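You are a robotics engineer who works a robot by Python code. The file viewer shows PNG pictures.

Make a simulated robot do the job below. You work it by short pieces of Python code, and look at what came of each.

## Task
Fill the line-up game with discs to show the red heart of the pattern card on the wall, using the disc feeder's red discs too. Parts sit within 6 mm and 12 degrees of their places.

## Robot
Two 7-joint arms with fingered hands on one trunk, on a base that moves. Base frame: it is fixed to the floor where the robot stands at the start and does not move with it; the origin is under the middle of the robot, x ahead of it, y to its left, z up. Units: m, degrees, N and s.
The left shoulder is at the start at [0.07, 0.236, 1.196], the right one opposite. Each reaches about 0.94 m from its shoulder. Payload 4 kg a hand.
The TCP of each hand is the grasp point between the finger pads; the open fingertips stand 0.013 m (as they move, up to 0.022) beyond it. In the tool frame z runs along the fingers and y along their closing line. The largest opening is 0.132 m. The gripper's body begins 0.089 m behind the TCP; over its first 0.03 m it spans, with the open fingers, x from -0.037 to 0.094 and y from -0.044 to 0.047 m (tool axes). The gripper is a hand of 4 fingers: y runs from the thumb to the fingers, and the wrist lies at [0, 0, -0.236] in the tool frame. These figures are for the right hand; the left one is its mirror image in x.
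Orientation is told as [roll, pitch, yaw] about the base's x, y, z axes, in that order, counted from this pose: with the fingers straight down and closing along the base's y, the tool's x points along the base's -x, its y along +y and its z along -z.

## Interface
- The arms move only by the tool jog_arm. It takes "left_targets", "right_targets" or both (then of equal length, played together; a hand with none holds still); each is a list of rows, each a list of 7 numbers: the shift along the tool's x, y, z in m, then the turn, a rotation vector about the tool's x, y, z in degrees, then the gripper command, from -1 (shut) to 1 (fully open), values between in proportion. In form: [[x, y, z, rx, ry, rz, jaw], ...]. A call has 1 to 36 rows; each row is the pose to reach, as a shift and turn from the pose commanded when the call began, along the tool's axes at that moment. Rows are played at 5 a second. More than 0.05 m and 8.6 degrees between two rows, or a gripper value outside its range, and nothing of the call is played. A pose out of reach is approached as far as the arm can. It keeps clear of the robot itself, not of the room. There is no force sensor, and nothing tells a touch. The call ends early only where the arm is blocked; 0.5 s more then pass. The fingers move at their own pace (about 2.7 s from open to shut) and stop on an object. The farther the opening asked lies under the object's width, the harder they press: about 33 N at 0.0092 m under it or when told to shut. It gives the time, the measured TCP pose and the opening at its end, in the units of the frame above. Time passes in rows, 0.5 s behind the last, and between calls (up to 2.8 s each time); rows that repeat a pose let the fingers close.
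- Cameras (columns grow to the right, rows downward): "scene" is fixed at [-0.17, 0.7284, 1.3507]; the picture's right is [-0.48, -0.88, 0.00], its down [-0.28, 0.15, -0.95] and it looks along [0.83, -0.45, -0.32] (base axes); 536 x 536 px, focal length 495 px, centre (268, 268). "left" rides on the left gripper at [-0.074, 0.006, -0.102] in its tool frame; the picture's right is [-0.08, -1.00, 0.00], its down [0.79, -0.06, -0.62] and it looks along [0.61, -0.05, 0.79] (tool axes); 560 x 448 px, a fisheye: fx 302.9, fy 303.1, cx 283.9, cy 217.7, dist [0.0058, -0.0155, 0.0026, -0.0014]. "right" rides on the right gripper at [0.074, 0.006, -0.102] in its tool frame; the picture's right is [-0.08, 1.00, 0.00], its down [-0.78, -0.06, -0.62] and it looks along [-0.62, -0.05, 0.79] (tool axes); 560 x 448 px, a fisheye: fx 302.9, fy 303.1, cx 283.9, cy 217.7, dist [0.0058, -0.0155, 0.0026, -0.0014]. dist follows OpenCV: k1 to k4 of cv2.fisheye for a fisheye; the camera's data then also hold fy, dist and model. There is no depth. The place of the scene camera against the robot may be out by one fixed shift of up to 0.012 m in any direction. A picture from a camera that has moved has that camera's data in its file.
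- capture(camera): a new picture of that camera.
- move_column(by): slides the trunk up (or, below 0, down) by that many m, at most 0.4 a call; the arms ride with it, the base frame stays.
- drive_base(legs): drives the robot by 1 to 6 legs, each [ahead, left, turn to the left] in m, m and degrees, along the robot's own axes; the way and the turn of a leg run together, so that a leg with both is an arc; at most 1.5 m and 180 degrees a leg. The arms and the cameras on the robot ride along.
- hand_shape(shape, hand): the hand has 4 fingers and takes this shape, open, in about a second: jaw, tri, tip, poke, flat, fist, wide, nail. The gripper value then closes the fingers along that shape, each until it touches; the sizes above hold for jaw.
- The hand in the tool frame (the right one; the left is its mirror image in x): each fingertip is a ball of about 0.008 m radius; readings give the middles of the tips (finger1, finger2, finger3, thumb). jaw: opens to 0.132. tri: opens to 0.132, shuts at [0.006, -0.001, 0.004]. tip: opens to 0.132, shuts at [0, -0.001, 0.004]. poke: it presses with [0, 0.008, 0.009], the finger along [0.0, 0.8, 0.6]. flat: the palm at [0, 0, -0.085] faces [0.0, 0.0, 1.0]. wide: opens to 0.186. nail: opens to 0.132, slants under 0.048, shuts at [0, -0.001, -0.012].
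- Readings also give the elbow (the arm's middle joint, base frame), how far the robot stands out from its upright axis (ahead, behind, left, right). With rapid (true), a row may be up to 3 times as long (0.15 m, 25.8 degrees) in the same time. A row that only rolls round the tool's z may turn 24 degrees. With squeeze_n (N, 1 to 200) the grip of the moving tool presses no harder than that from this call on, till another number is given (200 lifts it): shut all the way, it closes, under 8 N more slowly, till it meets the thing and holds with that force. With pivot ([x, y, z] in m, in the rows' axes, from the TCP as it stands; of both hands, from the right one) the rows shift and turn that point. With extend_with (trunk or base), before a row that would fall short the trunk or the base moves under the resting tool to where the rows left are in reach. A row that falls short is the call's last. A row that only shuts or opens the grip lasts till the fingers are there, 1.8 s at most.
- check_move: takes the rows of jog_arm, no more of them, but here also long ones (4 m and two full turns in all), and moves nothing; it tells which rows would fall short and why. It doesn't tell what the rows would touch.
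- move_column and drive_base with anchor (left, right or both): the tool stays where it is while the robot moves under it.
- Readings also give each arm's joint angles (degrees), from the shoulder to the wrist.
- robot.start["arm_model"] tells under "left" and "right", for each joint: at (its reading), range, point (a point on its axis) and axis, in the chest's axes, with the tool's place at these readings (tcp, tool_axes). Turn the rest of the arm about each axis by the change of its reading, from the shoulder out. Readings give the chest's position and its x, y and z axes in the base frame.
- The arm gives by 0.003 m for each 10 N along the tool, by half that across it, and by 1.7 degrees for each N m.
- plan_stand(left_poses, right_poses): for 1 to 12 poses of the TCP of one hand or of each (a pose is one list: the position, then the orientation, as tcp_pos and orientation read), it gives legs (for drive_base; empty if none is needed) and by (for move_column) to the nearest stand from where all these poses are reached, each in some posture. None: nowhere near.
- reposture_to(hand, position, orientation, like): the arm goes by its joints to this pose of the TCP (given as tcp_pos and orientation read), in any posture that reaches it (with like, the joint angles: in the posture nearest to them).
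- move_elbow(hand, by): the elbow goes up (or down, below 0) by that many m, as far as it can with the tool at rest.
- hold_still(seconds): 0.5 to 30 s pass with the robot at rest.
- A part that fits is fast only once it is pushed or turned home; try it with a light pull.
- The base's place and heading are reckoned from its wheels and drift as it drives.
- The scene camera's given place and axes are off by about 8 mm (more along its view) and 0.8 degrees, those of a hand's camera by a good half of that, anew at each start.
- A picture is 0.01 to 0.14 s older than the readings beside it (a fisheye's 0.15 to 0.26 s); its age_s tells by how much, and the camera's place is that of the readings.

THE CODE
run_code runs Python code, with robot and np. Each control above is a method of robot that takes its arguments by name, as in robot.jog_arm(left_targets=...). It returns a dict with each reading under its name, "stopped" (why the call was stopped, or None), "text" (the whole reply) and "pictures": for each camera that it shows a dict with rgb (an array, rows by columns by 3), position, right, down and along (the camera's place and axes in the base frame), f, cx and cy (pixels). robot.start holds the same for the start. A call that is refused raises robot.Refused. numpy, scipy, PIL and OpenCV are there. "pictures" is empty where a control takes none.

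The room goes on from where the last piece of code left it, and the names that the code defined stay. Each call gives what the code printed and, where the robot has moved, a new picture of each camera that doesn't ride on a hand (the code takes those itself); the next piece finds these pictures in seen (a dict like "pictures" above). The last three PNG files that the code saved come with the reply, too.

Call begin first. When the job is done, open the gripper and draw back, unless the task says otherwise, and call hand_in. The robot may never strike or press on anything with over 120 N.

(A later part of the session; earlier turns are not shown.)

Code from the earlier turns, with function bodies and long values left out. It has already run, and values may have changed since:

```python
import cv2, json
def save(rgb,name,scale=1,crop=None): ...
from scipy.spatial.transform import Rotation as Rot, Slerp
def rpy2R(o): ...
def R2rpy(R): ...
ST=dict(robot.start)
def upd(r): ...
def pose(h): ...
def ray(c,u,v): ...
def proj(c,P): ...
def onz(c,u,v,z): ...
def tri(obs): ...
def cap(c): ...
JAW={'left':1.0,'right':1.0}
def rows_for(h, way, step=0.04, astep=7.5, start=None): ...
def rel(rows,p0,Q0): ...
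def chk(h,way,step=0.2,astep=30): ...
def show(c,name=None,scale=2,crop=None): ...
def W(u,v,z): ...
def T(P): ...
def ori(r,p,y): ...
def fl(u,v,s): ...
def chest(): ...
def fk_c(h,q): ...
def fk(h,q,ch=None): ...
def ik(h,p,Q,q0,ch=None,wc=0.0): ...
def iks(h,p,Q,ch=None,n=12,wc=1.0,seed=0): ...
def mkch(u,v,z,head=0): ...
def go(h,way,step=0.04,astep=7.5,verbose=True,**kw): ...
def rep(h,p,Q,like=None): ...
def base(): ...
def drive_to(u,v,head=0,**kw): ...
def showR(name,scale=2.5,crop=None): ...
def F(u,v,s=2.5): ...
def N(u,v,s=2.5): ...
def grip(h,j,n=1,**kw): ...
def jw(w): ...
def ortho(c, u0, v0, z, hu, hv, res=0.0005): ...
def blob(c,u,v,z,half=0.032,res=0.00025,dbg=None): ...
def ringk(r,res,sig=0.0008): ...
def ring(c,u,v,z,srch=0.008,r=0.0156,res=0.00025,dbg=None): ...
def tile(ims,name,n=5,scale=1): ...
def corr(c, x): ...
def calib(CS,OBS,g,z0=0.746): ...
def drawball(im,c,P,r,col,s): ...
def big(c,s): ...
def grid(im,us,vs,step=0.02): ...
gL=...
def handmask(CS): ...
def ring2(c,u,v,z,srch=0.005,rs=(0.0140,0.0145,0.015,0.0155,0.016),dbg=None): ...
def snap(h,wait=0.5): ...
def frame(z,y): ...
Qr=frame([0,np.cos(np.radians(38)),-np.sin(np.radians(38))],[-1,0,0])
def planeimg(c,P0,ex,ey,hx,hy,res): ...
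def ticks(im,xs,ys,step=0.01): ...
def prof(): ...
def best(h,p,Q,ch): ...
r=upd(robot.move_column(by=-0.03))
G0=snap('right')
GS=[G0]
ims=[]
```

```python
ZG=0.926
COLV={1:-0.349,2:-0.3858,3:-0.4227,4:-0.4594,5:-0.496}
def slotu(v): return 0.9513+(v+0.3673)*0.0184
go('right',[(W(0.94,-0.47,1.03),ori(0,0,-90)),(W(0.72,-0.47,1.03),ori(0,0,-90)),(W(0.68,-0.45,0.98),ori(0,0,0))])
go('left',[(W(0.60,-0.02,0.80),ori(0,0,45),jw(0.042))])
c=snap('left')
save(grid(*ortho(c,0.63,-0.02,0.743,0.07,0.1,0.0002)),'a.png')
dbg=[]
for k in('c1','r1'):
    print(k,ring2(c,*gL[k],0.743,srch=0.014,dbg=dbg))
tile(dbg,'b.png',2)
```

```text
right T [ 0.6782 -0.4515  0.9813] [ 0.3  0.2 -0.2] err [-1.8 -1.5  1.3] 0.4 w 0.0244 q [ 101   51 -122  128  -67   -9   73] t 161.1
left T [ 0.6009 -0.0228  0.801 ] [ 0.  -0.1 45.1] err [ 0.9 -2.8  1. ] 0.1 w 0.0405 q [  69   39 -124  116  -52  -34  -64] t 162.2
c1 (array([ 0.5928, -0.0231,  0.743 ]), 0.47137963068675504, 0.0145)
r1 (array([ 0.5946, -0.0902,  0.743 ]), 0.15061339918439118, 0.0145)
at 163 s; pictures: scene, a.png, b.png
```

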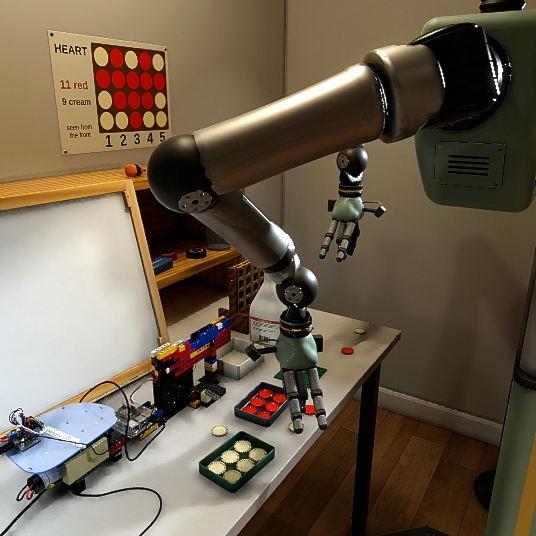

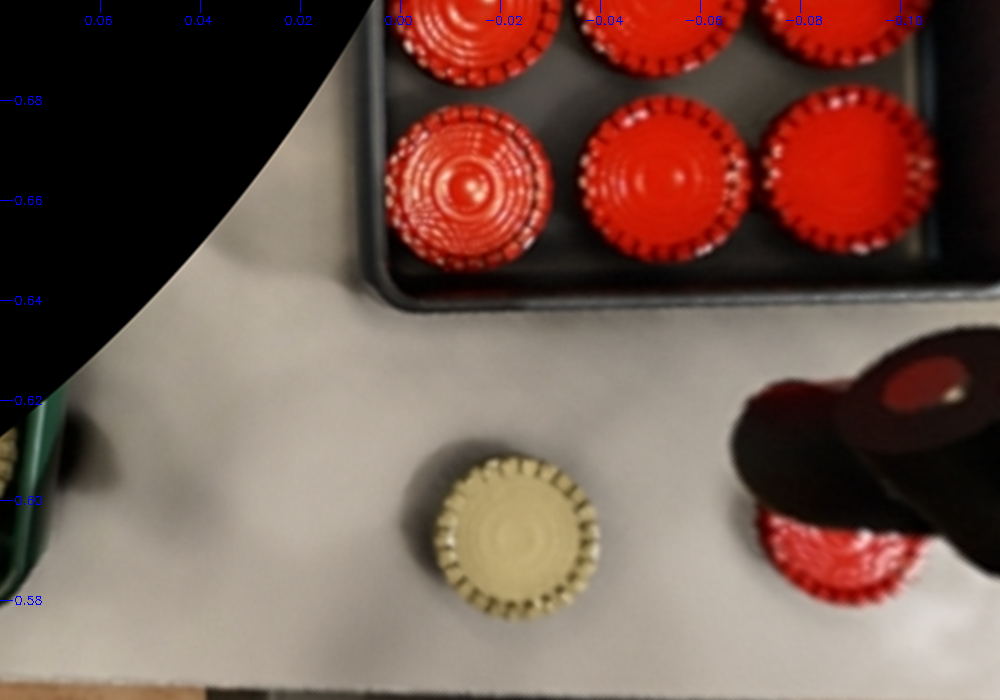

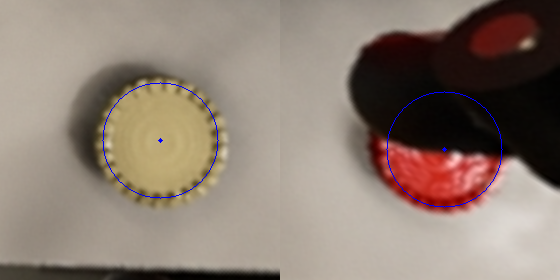

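```python
def settle(t=0.5): upd(robot.hold_still(seconds=t))
def fine(h,p,Q,tol=0.0008,n=3,jaw=None,step=0.02,verbose=True,**kw):
    for i in range(n):
        ok=go(h,[(p,Q,jaw)],step=step,verbose=False,**kw);settle()
        pp,QQ=pose(h);e=np.linalg.norm(pp-p);a=np.degrees(Rot.from_matrix(QQ.T@Q).magnitude())
        if not ok or (e<tol and a<0.5): break
    if verbose: print(h,'fine',T(pp),'err',np.round(T(pp-p)*1000,1),round(a,1),'n',i+1,'w',ST[h+'_width'])
    return ok
def nudge(h,dT,n=1,jaw=None,**kw):
    # shift in table axes from the commanded pose
    p,Q=pose(h);d=Q.T@W(*dT);j=JAW[h] if jaw is None else jaw
    r=upd(robot.jog_arm(**{h+'_targets':[[*map(float,d*(i+1)/n),0,0,0,float(j)] for i in range(n)]},**kw));JAW[h]=j
    extra=[l for l in r['text'].split('\n') if ('row' in l or 'block' in l or 'short' in l)]
    if r['stopped'] or extra: print('!!',r['stopped'],extra)
    return r
Q=ori(0,0,45);D=W(0.5928,-0.0231,0.76)+Q[:,1]*0.0012
fine('left',D+[0,0,0.002],Q)
c=snap('left',0);save(c['rgb'],'a.png',2.5,(140,100,440,320))
print(ring2(c,0.5928,-0.0231,0.743))
z=0.762
for i in range(7):
    nudge('left',[0,0,-0.002]);z-=0.002
    print(round(z,4),T(pose('left')[0]),ST['left_orientation'],ST['left_fingertips'][1::2],ST['left_width'])
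c=snap('left');save(c['rgb'],'b.png',4,(140,100,440,320))
```

```text
left fine [ 0.5922 -0.0222  0.7625] err [0.3 0.1 0.5] 0.2 n 3 w 0.041
(array([ 0.5934, -0.0227,  0.743 ]), 0.5154491245203195, 0.0145)
0.76 [ 0.5923 -0.0229  0.7597] [0.1, 0.1, 75.2] [[-0.0006, 0.0286, 0.0042], [-0.0005, -0.0299, 0.0041]] 0.041
0.758 [ 0.5921 -0.0217  0.7576] [0.1, 0.0, 75.2] [[-0.0006, 0.0286, 0.0042], [-0.0005, -0.0299, 0.0041]] 0.041
0.756 [ 0.5922 -0.0208  0.7565] [0.1, 0.1, 75.2] [[-0.0006, 0.0286, 0.0042], [-0.0005, -0.0299, 0.0041]] 0.041
0.754 [ 0.5925 -0.0212  0.754 ] [0.1, 0.1, 75.2] [[-0.0006, 0.0286, 0.0042], [-0.0005, -0.0299, 0.0041]] 0.0415
0.752 [ 0.5926 -0.0211  0.7536] [0.0, 0.0, 75.2] [[-0.0006, 0.0286, 0.0042], [0.0006, -0.0306, 0.0025]] 0.0424
0.75 [ 0.592  -0.0211  0.7538] [0.1, 0.0, 75.2] [[-0.0006, 0.0286, 0.0042], [0.0006, -0.0306, 0.0025]] 0.0441
0.748 [ 0.592  -0.0211  0.7539] [0.1, 0.0, 75.2] [[-0.0006, 0.0286, 0.0042], [0.0006, -0.0306, 0.0025]] 0.0435
at 171 s; pictures: scene, a.png, b.png
```

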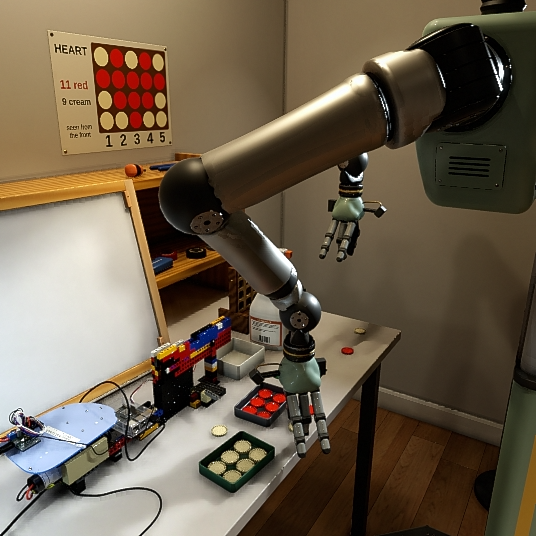

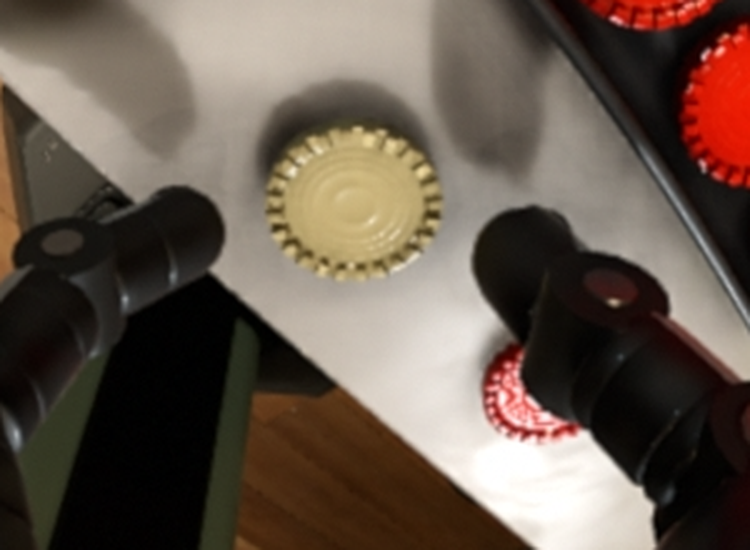

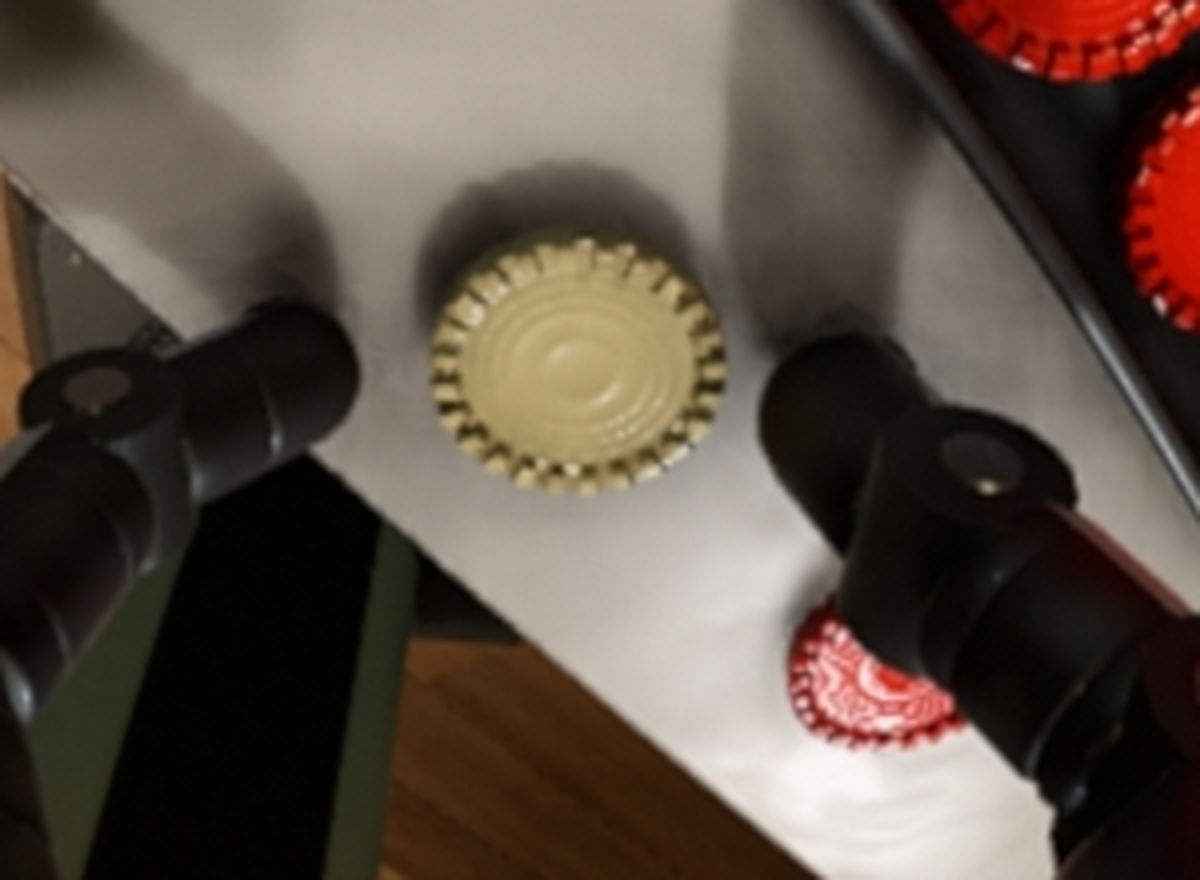

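```python
print(ring2(c,0.5928,-0.0231,0.743),ring2(c,0.5928,-0.0231,0.747))
nudge('left',[0,0,0.005]);print(T(pose('left')[0]))
grip('left',-1,n=2,squeeze_n=4)
c1=snap('left');print(T(pose('left')[0]),ST['left_width'],ST['left_fingertips'])
nudge('left',[0,0,0.016],n=3)
c2=snap('left');print(T(pose('left')[0]),ST['left_width'],ST['left_fingertips'])
tile([big(x,3)[330:930,500:1200] for x in(c1,c2)],'a.png',2)
```

```text
(array([ 0.5945, -0.0231,  0.743 ]), 0.5260727536143253, 0.0145) (array([ 0.5962, -0.0211,  0.747 ]), 0.521176670737433, 0.014)
[ 0.5913 -0.0221  0.7556]
grip -1 0.0266 [[-0.0235, 0.1034, -0.0122], [-0.0001, 0.0226, 0.0065], [0.0235, 0.0998, -0.0095], [-0.0003, -0.0243, 0.0039]] None
[ 0.5922 -0.0224  0.7554] 0.0267 [[-0.023, 0.0966, -0.0072], [0.0003, 0.0208, 0.0048], [0.0232, 0.0952, -0.0057], [0.0002, -0.0227, 0.0042]]
[ 0.5915 -0.0204  0.7691] 0.0 [[-0.0234, 0.1018, -0.0124], [0.0001, 0.0064, 0.0045], [0.0236, 0.1021, -0.0115], [0.0004, -0.0084, 0.0046]]
at 175 s; pictures: scene, a.png
```

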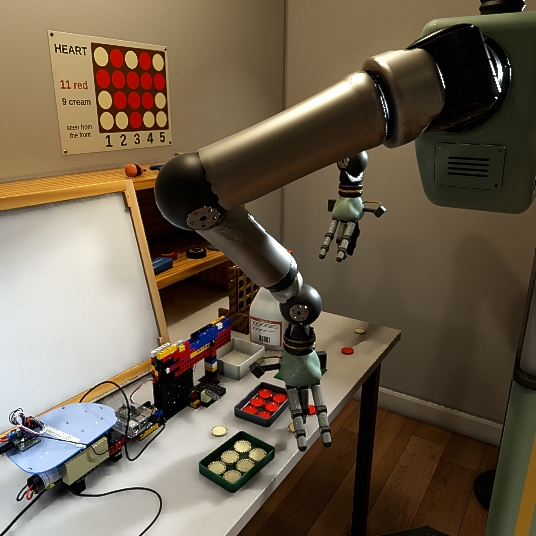

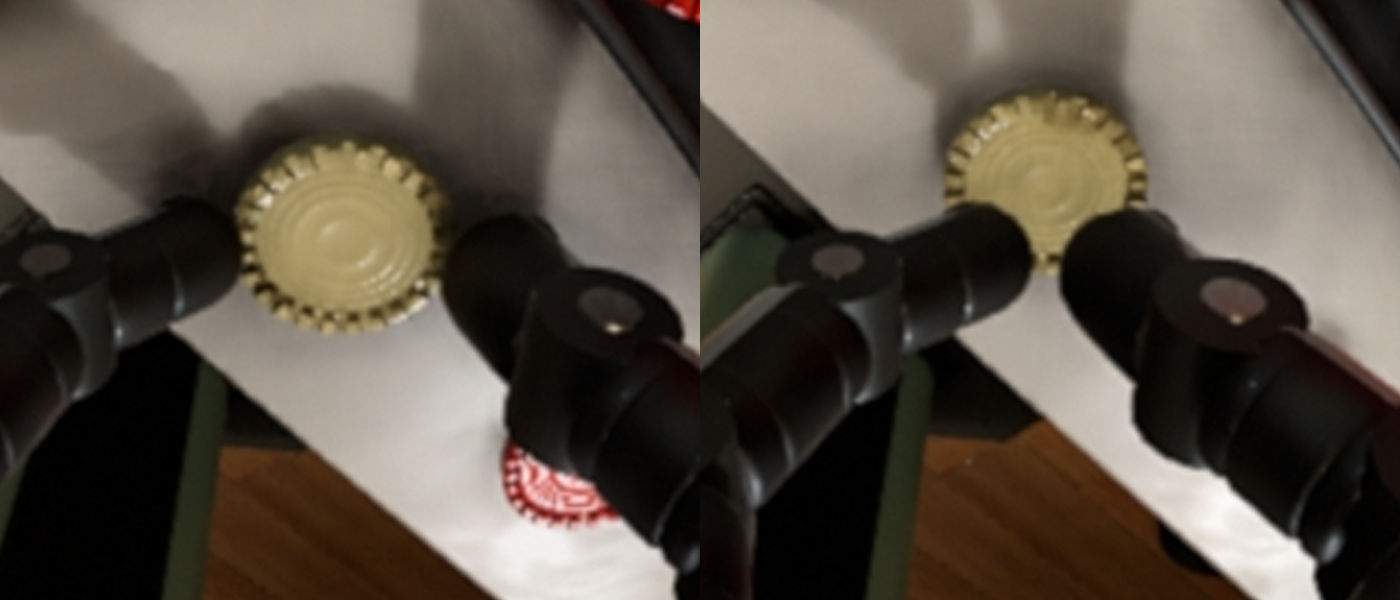

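```python
go('left',[(W(0.593,-0.022,0.785),ori(0,0,45))],verbose=False)
upd(robot.hand_shape(shape='nail',hand='left'));grip('left',jw(0.042));settle()
c=snap('left');b,s,r=ring2(c,0.593,-0.022,0.745,srch=0.01);print(b,s,r)
Q=ori(0,0,45);D=W(b[0],b[1],0.746)+Q[:,1]*0.001
fine('left',D,Q)
z=0.746
for i in range(5):
    nudge('left',[0,0,-0.002]);z-=0.002
    print(round(z,4),T(pose('left')[0]),ST['left_orientation'],ST['left_fingertips'][1::2],ST['left_width'])
c=snap('left');save(big(c,3)[330:930,500:1200],'a.png')
```

```text
grip -0.364 0.0443 [[-0.0231, 0.0993, -0.0101], [-0.0005, 0.0269, -0.0109], [0.0225, 0.0991, -0.0101], [0.0002, -0.0331, -0.0122]] None
[ 0.5948 -0.0195  0.745 ] 0.4657333997695477 0.014
left fine [ 0.5932 -0.0195  0.7457] err [-0.9 -0.7 -0.3] 0.4 n 3 w 0.0411
0.744 [ 0.5943 -0.0198  0.7431] [0.2, 0.2, 75.3] [[-0.0001, 0.0291, -0.0115], [-0.0002, -0.0309, -0.012]] 0.0411
0.742 [ 0.5954 -0.0196  0.7416] [0.2, 0.2, 75.3] [[-0.0001, 0.0291, -0.0115], [-0.0002, -0.0309, -0.012]] 0.0411
0.74 [ 0.5949 -0.0175  0.7401] [0.2, 0.2, 75.3] [[-0.0001, 0.0291, -0.0115], [-0.0002, -0.0309, -0.012]] 0.0411
0.738 [ 0.5953 -0.0201  0.7381] [0.2, 0.2, 75.3] [[-0.0001, 0.0291, -0.0115], [-0.0002, -0.0309, -0.012]] 0.0411
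0.736 [ 0.5952 -0.0197  0.7367] [0.1, 0.2, 75.3] [[-0.0001, 0.0291, -0.0115], [-0.0002, -0.0309, -0.012]] 0.0419
at 187 s; pictures: scene, a.png
```

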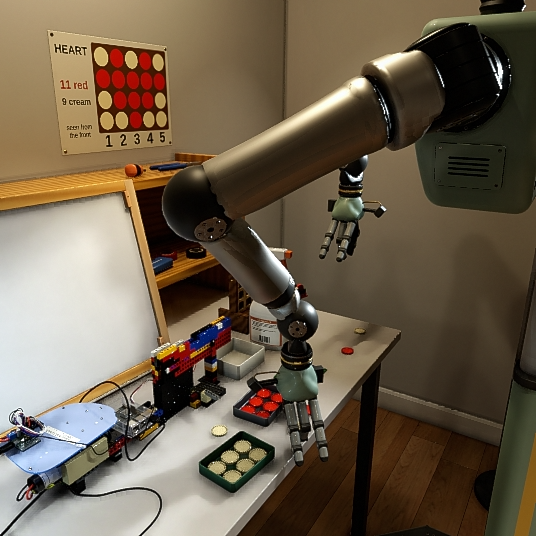

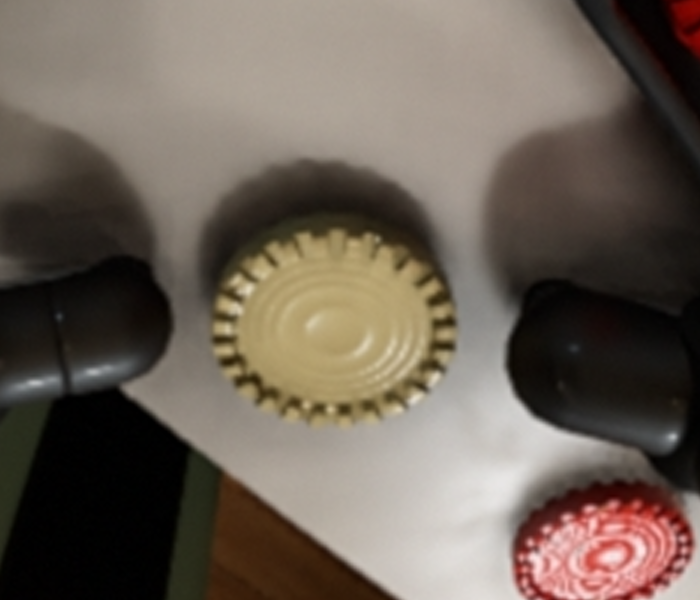

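```python
nudge('left',[0,0,-0.001]);print(T(pose('left')[0]))
grip('left',-1,n=2,squeeze_n=5)
c1=snap('left');print(T(pose('left')[0]),ST['left_width'],ST['left_fingertips'])
nudge('left',[0,0,0.016],n=3)
c2=snap('left');print(T(pose('left')[0]),ST['left_width'],ST['left_fingertips'])
tile([big(x,3)[330:930,500:1200] for x in(c1,c2)],'a.png',2)
```

```text
[ 0.5951 -0.0197  0.7367]
grip -1 0.0301 [[-0.0228, 0.1011, -0.0112], [0.0001, 0.0214, -0.0103], [0.0233, 0.1019, -0.0127], [-0.0003, -0.0249, -0.0133]] None
[ 0.5932 -0.0205  0.736 ] 0.0288 [[-0.0236, 0.0932, -0.0041], [-0.0004, 0.0195, -0.0117], [0.0233, 0.0961, -0.006], [-0.0003, -0.0249, -0.0133]]
[ 0.5948 -0.0199  0.751 ] 0.0242 [[-0.0225, 0.0825, 0.0016], [-0.0001, 0.0194, -0.0107], [0.0234, 0.0834, 0.0021], [0.0002, -0.0239, -0.012]]
at 190 s; pictures: scene, a.png
```

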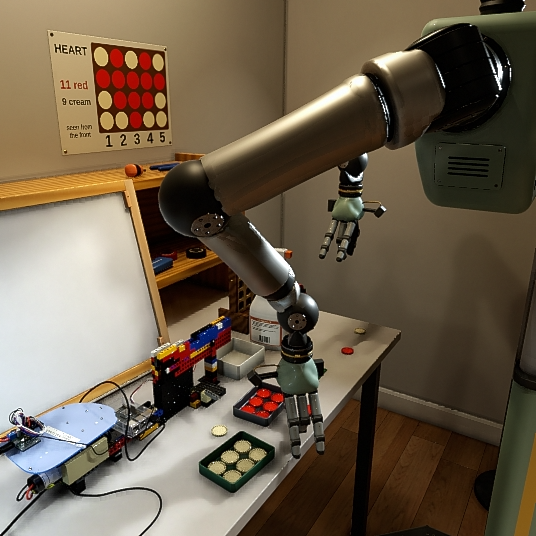

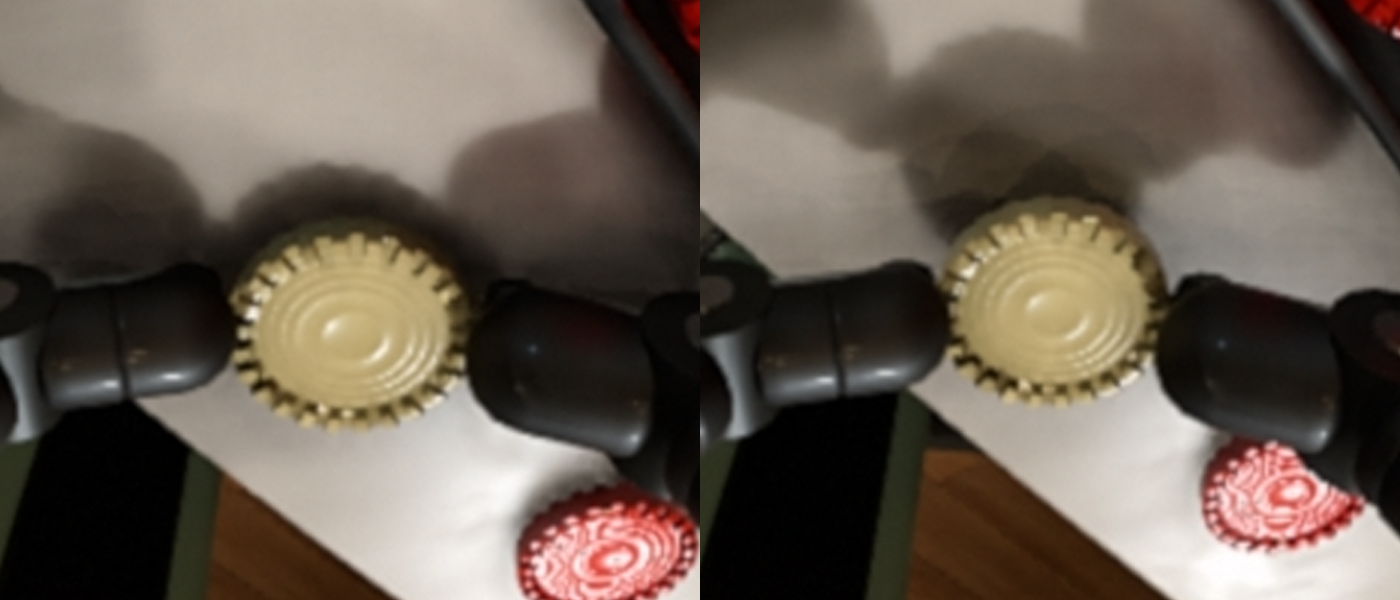

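```python
ims=[]
for i in range(3):
    c=snap('left',2.0);print(ST['left_width'],ST['left_fingertips']);ims.append(big(c,3)[430:880,600:1100])
tile(ims,'a.png',3)
```

```text
0.0242 [[-0.0228, 0.0817, 0.0026], [-0.0001, 0.0194, -0.0107], [0.0234, 0.0834, 0.0021], [0.0002, -0.0239, -0.012]]
0.0242 [[-0.0228, 0.0817, 0.0026], [-0.0001, 0.0194, -0.0107], [0.0234, 0.0834, 0.0021], [0.0002, -0.0239, -0.012]]
0.0242 [[-0.0228, 0.0817, 0.0026], [-0.0001, 0.0194, -0.0107], [0.0234, 0.0834, 0.0021], [0.0002, -0.0239, -0.012]]
at 196 s; pictures: scene, a.png
```

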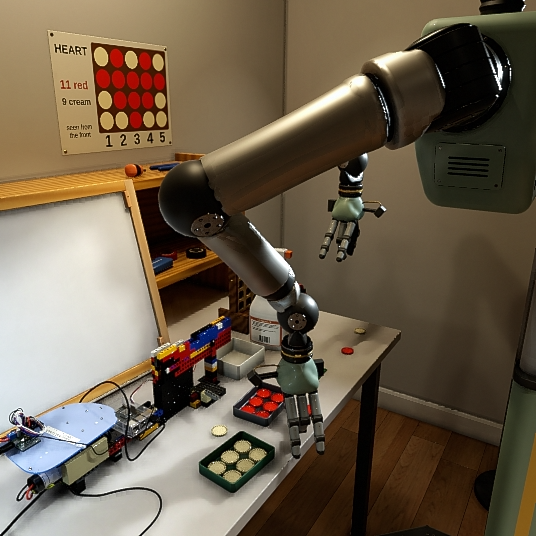

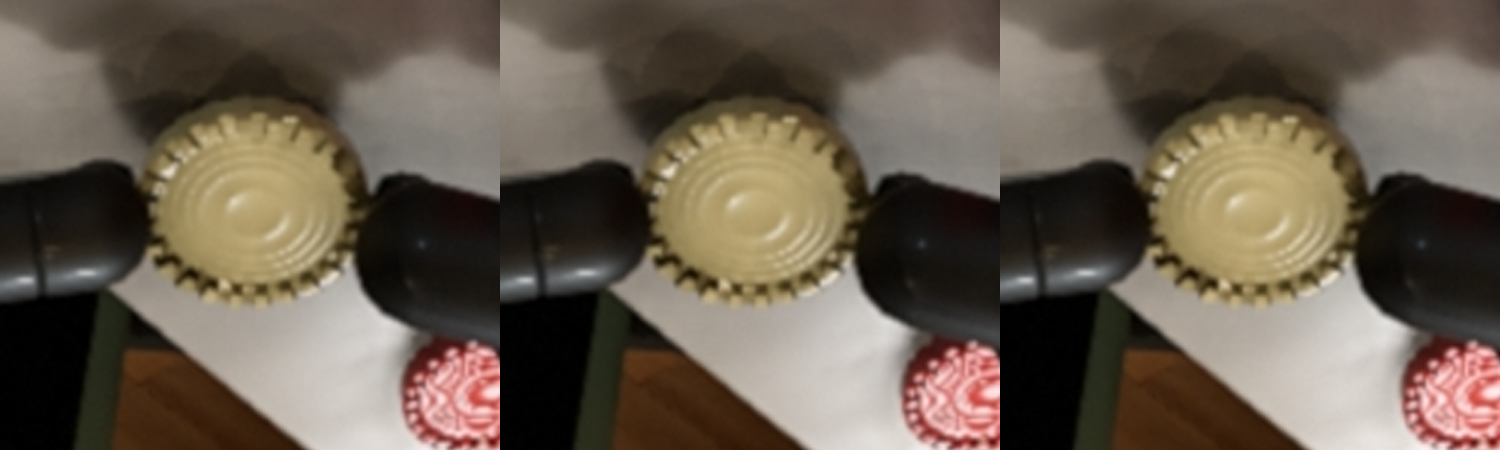

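```python
s=np.sqrt(.5)
QA=frame([0,-s,-s],[-1,0,0]);QB=frame([0,s,-s],[0,-s,-s]);HO=W(0.66,-0.12,0.88)
go('left',[(W(0.61,-0.02,0.80),None),(W(0.65,-0.06,0.86),ori(0,0,75)),(HO,QA)],step=0.02,astep=6)
go('right',[(W(0.64,-0.42,0.98),ori(0,0,90)),(W(0.63,-0.36,0.98),ori(0,0,170)),(HO-0.10*QB[:,2]+W(-0.02,-0.02,0),QB),(HO-0.045*QB[:,2],QB)])
cR=snap('right');cL=snap('left',0)
save(cR['rgb'],'a.png',2.5);save(cL['rgb'],'b.png',2.5)
```

```text
left T [ 0.658  -0.12    0.8818] [-0.  45.1 89.7] err [-2.   0.   1.8] 0.3 w 0.0241 q [  58   59 -105  114  -23    3  -51] t 200.1
right T [ 0.6605 -0.1516  0.9123] [ -45.     0.1 -179.8] err [0.5 0.3 0.5] 0.2 w 0.0244 q [  72   35 -117  114  -16  -10 -121] t 207.2
at 208 s; pictures: scene, a.png, b.png
```

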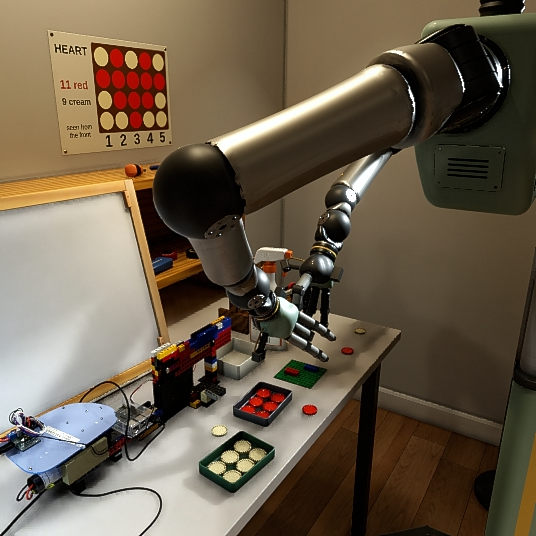

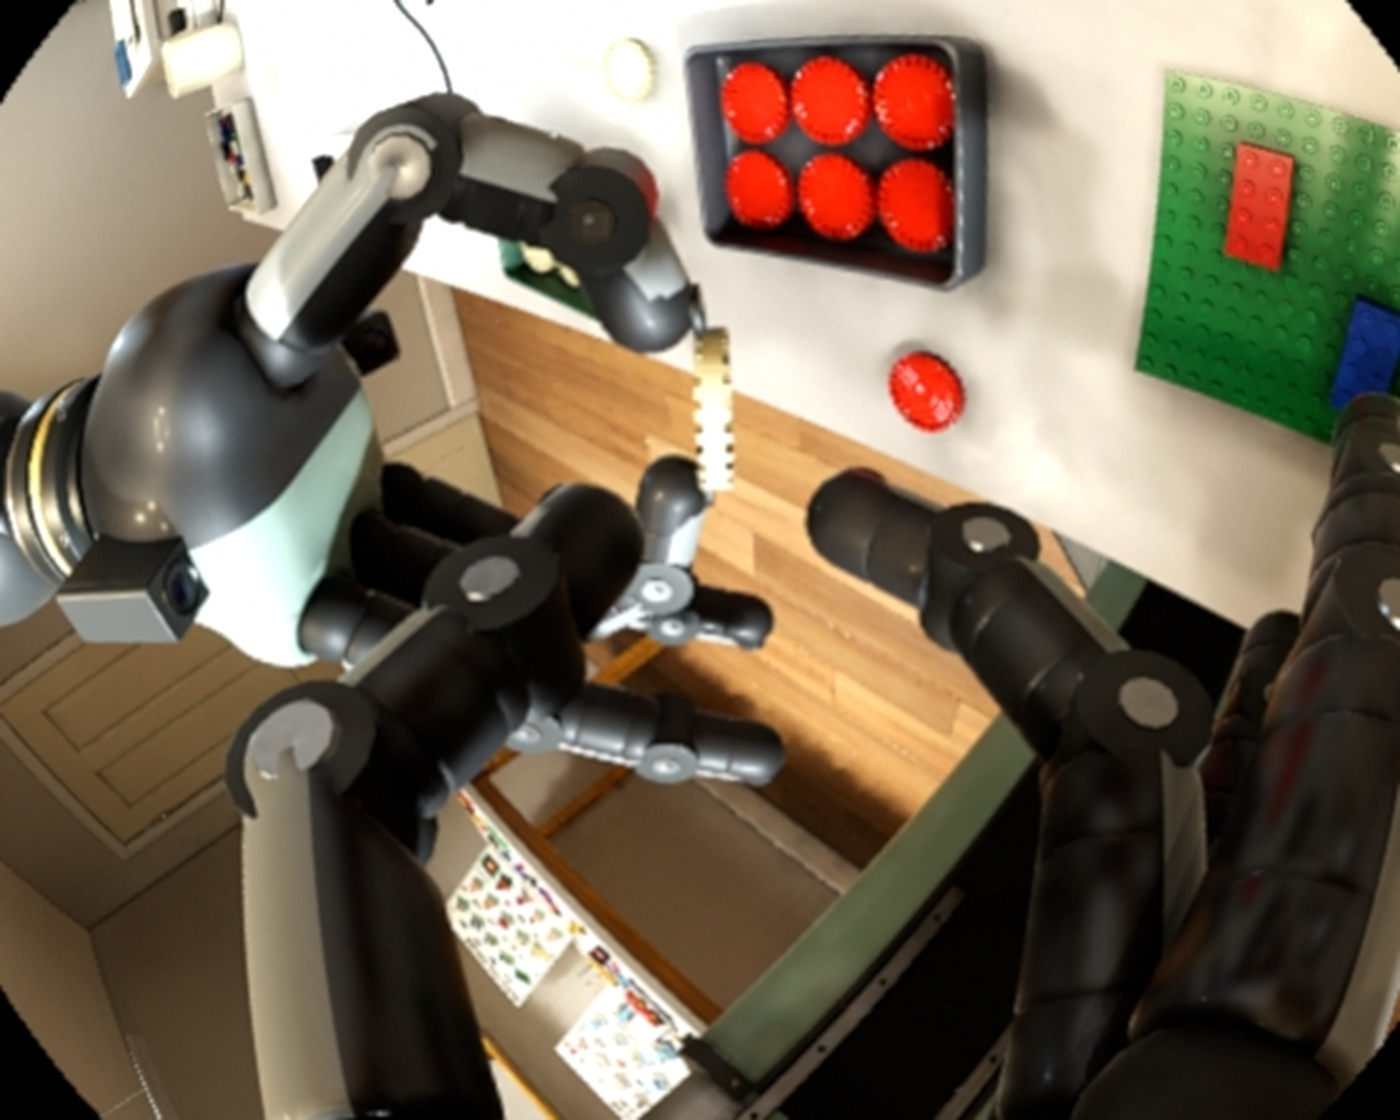

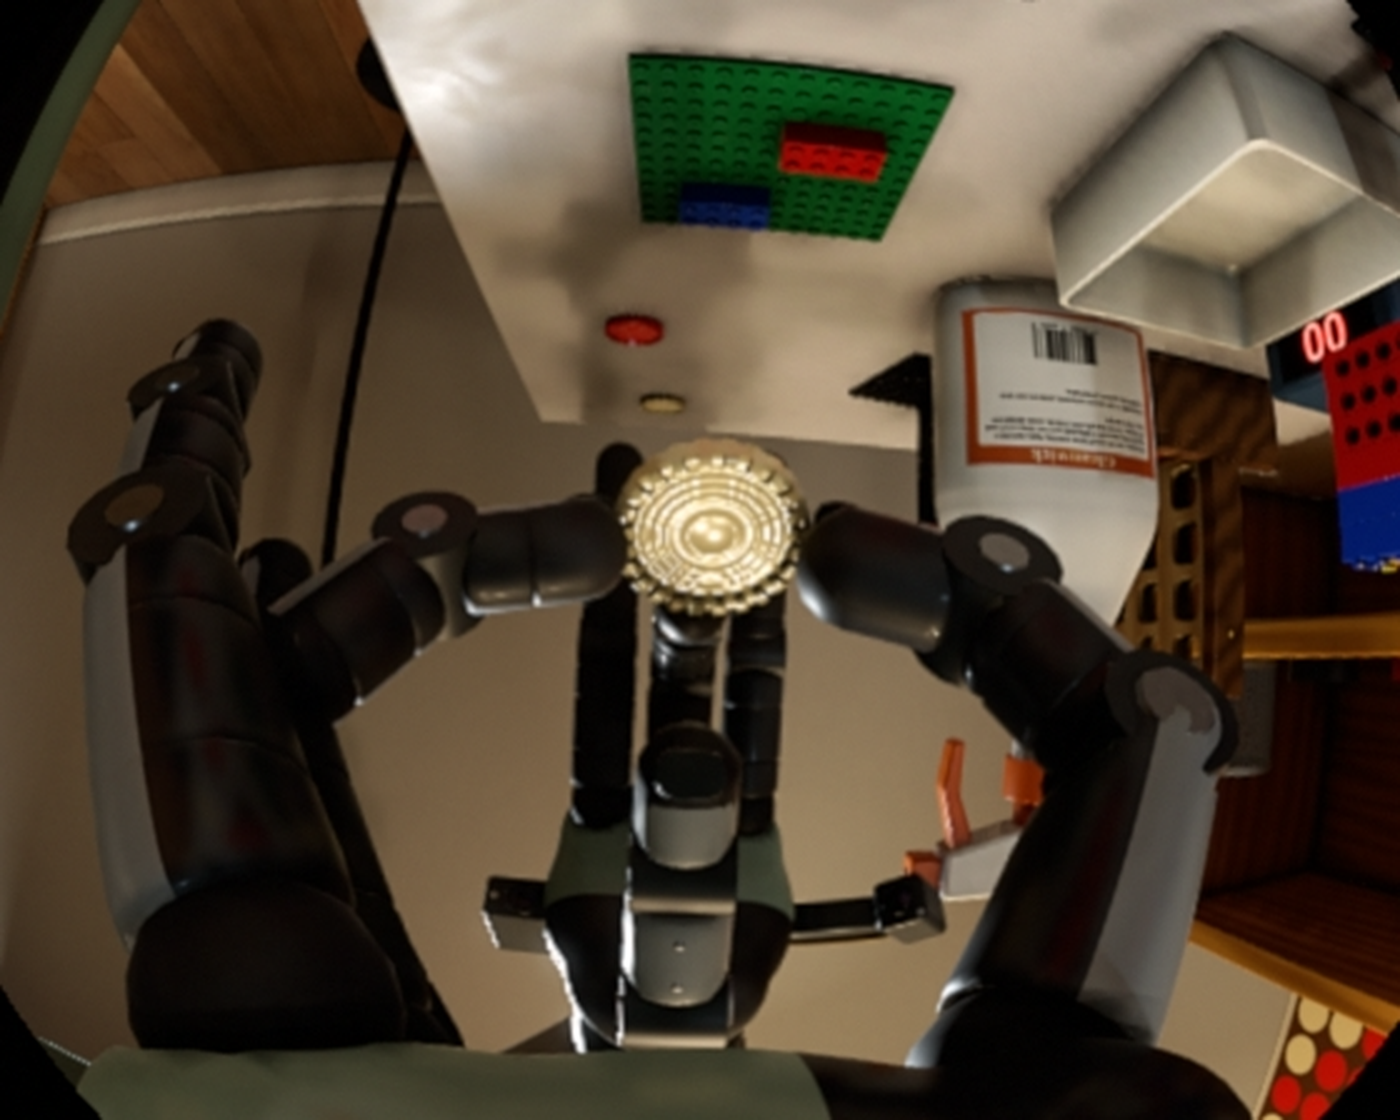

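```python
def inT(h,P,c=None):
    p,Q=c['tcp'] if c is not None else pose(h);return Q.T@(np.asarray(P)-p)
P,e=tri([(cL,*N(710,534)),(cR,*N(697,408))]);print(e,'top face centre in A',inT('left',P),'in B',inT('right',P))
pB,QBm=pose('right');pA,QAm=pose('left')
def onplane(c,u,v,P0,n):
    o,d=ray(c,u,v);return o+d*((P0-o)@n)/(d@n)
for uv in[(696,408),(731,408),(697,335),(729,335),(699,485),(733,485)]:
    X=onplane(cR,*N(*uv),P,QBm[:,2]);print(uv,inT('right',X),inT('left',X))
print(ST['right_fingertips'],ST['left_fingertips'])
```

```text
[0.0001, 0.0001] top face centre in A [-0.0005 -0.0023 -0.0056] in B [-0.0005 -0.0068  0.0453]
(696, 408) [-0.0006 -0.0071  0.0453] [-0.0005 -0.0022 -0.0059]
(731, 408) [-0.0011 -0.0001  0.0453] [-0.0005 -0.0017  0.0011]
(697, 335) [ 0.0153 -0.0055  0.0453] [-0.0006 -0.0181 -0.0043]
(729, 335) [0.0148 0.0006 0.0453] [-0.0006 -0.0176  0.0017]
(699, 485) [-0.0192 -0.0081  0.0453] [-0.0004  0.0165 -0.0068]
(733, 485) [-0.0198 -0.0009  0.0453] [-0.0004  0.017   0.0004]
[[0.0228, 0.1031, -0.0122], [-0.0004, 0.0198, 0.0045], [-0.0229, 0.1032, -0.0126], [0.0001, -0.0225, 0.0035]] [[-0.0228, 0.0817, 0.0026], [-0.0005, 0.0183, -0.0107], [0.0229, 0.0817, 0.003], [0.0002, -0.0239, -0.012]]
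at 208 s; pictures: none, as the robot has not moved
```

```python
def tnudge(h,d,n=1,jaw=None,rot=(0,0,0),**kw):
    j=JAW[h] if jaw is None else jaw
    r=upd(robot.jog_arm(**{h+'_targets':[[*map(float,np.array(d)*(i+1)/n),*map(float,np.array(rot)*(i+1)/n),float(j)] for i in range(n)]},**kw));JAW[h]=j
    extra=[l for l in r['text'].split('\n') if ('row' in l or 'block' in l or 'short' in l)]
    if r['stopped'] or extra: print('!!',r['stopped'],extra)
    return r
def crop(c,x0=190,x1=380,y0=110,y1=280,s=4): return big(c,s)[y0*s:y1*s,x0*s:x1*s]
tnudge('right',[-0.0005,-0.0026,0.033],n=4,jaw=jw(0.018))
cR=snap('right');cL=snap('left',0)
tile([crop(cR),crop(cL,y0=130,y1=300)],'a.png',2)
print(ST['right_fingertips'],inT('right',pose('left')[0]))
```

```text
[[0.0238, 0.1016, -0.0119], [-0.0001, 0.0168, 0.0051], [-0.0227, 0.1032, -0.0127], [0.0002, -0.0191, 0.0039]] [-0.0015  0.0021  0.0092]
at 210 s; pictures: scene, a.png
```

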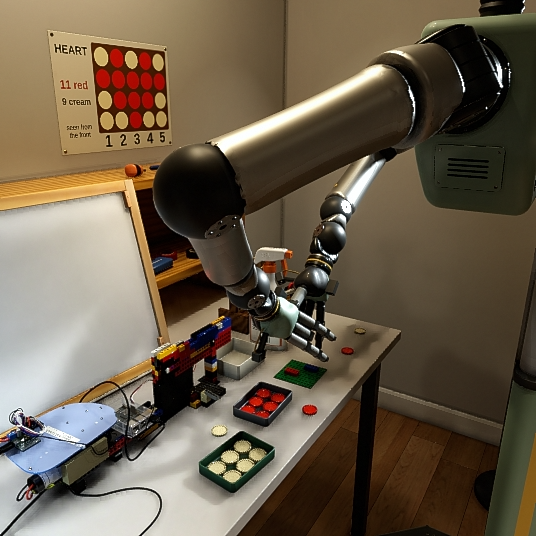

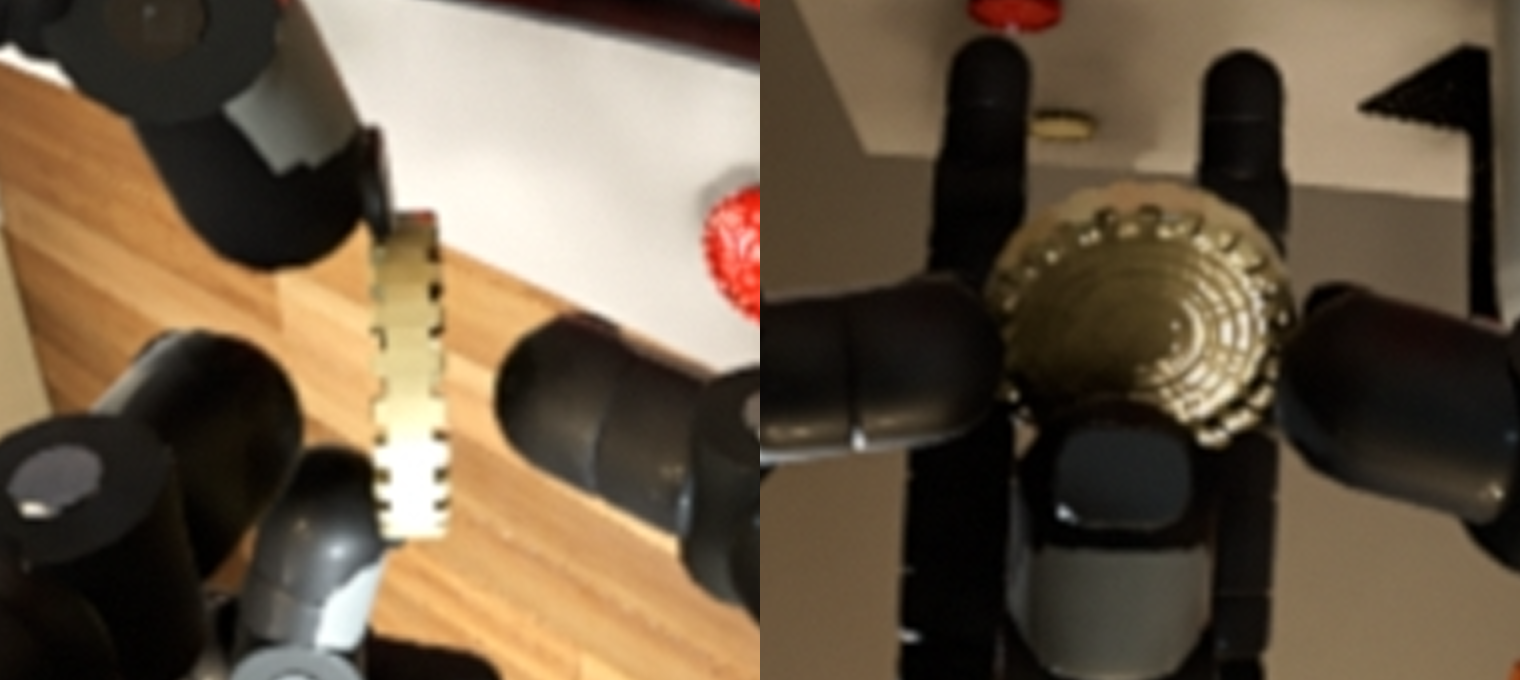

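```python
tnudge('right',[0,0.0005,-0.002])
settle();print(inT('right',pose('left')[0]))
grip('right',-1,n=2,squeeze_n=8)
cR=snap('right');cL=snap('left',0)
tile([crop(cR),crop(cL,y0=130,y1=300)],'a.png',2)
print(ST['right_fingertips'],ST['right_width'],ST['left_width'],inT('right',pose('left')[0]))
```

```text
[0.     0.0018 0.0123]
grip -1 0.004 [[0.022, 0.0901, -0.003], [0.0, 0.0092, 0.005], [-0.0224, 0.0895, -0.0028], [0.0005, -0.0103, 0.0029]] None
[[0.0239, 0.0782, 0.0025], [0.0, 0.0092, 0.005], [-0.0231, 0.0851, 0.0006], [0.0005, -0.0103, 0.0029]] 0.004 0.024 [0.     0.0017 0.0117]
at 213 s; pictures: scene, a.png
```

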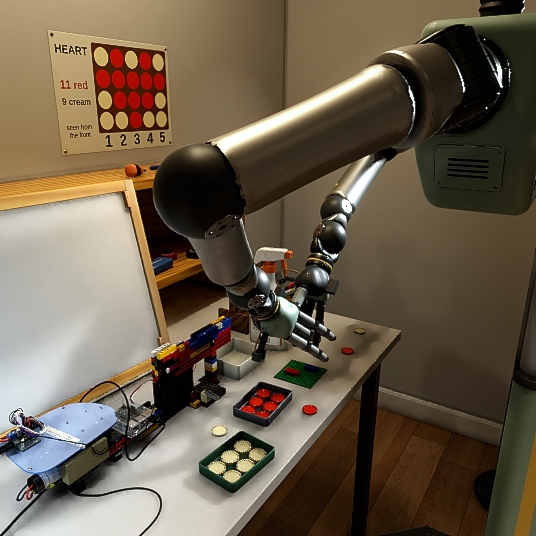

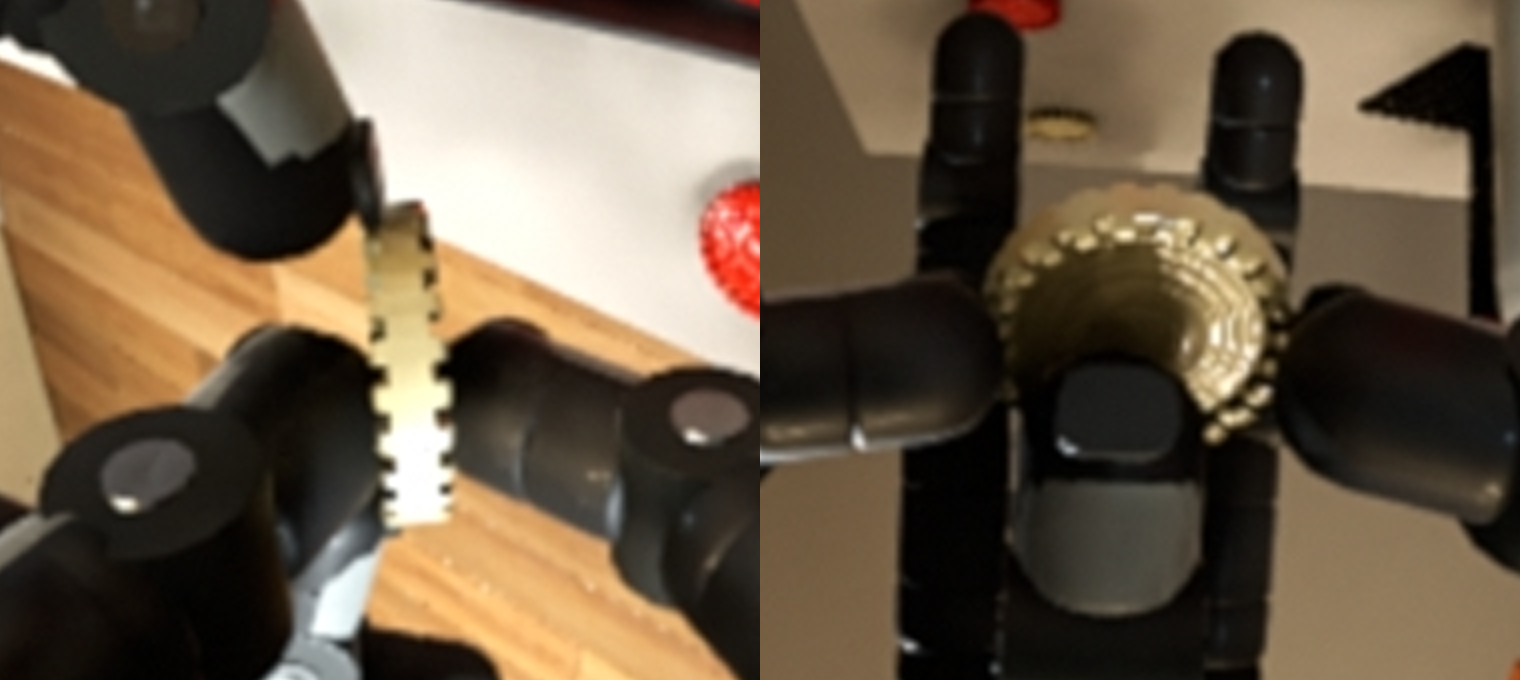

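```python
grip('left',jw(0.044),n=2)
tnudge('right',[0,0,-0.04],n=4)
cR=snap('right');cL=snap('left',0)
tile([crop(cR),crop(cL,y0=200,y1=370)],'a.png',2)
print(ST['right_fingertips'],ST['right_width'],ST['left_width'])
```

```text
grip -0.333 0.0428 [[-0.0229, 0.103, -0.0121], [0.0004, 0.0292, -0.0113], [0.0224, 0.098, -0.0084], [0.0007, -0.0322, -0.0124]] None
[[0.023, 0.0773, 0.0033], [0.0003, 0.0097, 0.0054], [-0.0232, 0.0812, 0.0028], [0.0005, -0.0103, 0.0029]] 0.0039 0.0428
at 218 s; pictures: scene, a.png
```

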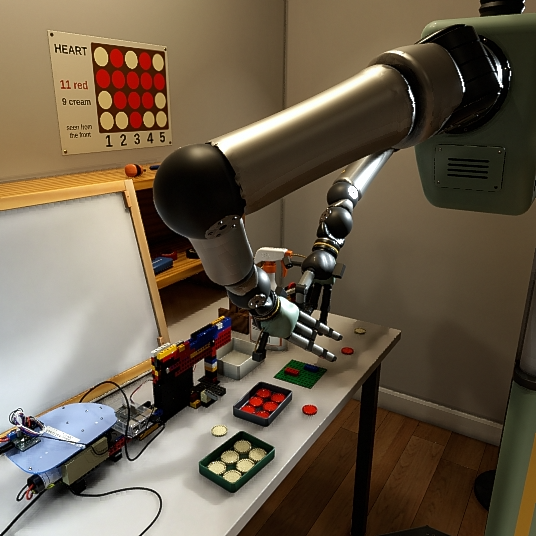

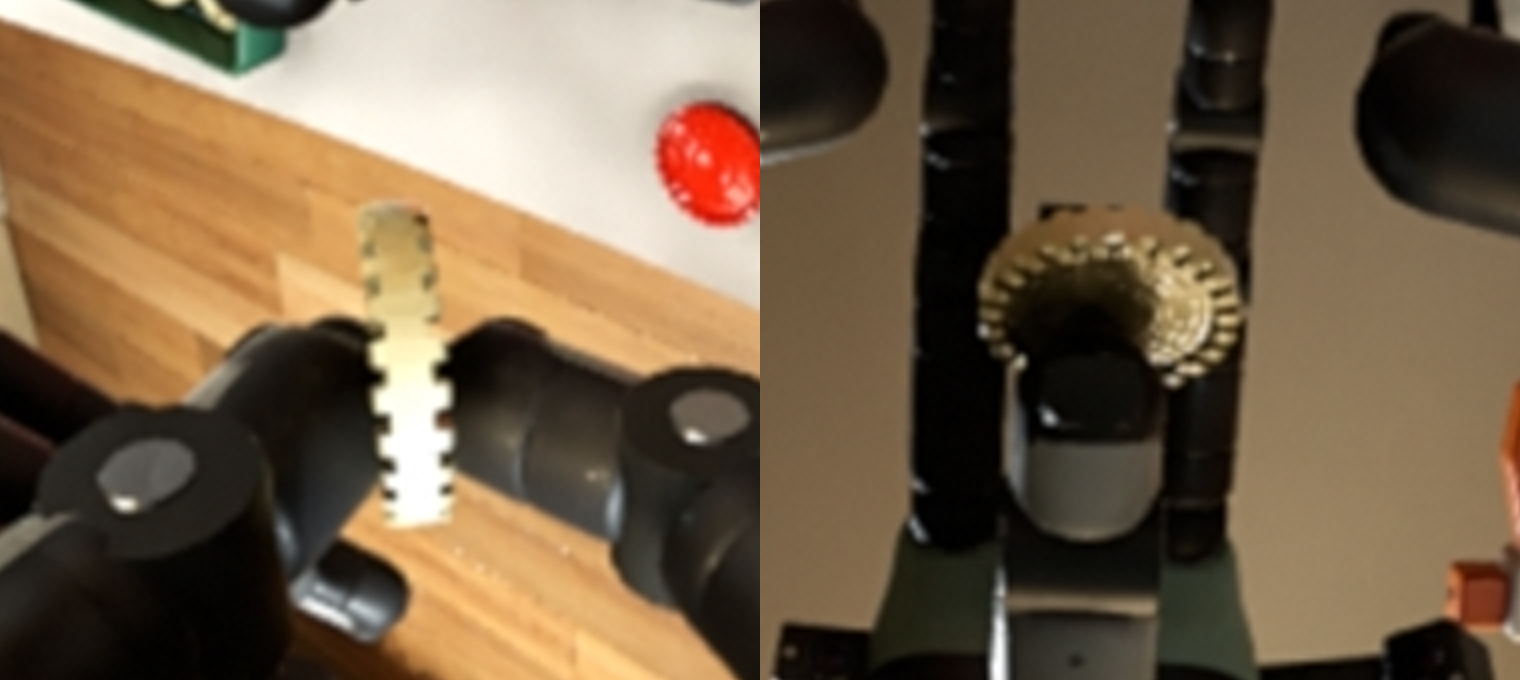

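```python
RD,TD=0.016,0.0065
def disc_pts(p,Q,d,n=48):
    # d: centre (tool), tilt about x, tilt about z (deg); normal is tool y
    Rm=Rot.from_euler('xz',d[3:5],degrees=True).as_matrix();t=np.linspace(0,2*np.pi,n,endpoint=False)
    out=[]
    for sgn in(-1,1):
        L=np.stack([RD*np.cos(t),np.full(n,sgn*TD/2),RD*np.sin(t)],1)@Rm.T+d[:3]
        out.append(L@Q.T+p)
    return out
def drawdisc(c,p,Q,d,box,s=6):
    im=big(c,s)
    for P,col in zip(disc_pts(p,Q,np.array(d)),((0,255,255),(0,255,0))):
        for x in np.round((proj(c,P)+.5)*s-.5).astype(int): cv2.circle(im,tuple(map(int,x)),1,col,-1)
    return im[box[2]*s:box[3]*s,box[0]*s:box[1]*s]
pB,QBm=cR['tcp']
ims=[]
for d in([0,-0.0005,0.0125,0,0],[0,-0.0013,0.0125,6,0]):
    ims+=[drawdisc(cR,pB,QBm,d,(240,340,150,255)),drawdisc(cL,pB,QBm,d,(230,330,230,335))]
tile(ims,'a.png',2)
```

```text
at 218 s; pictures: a.png
```

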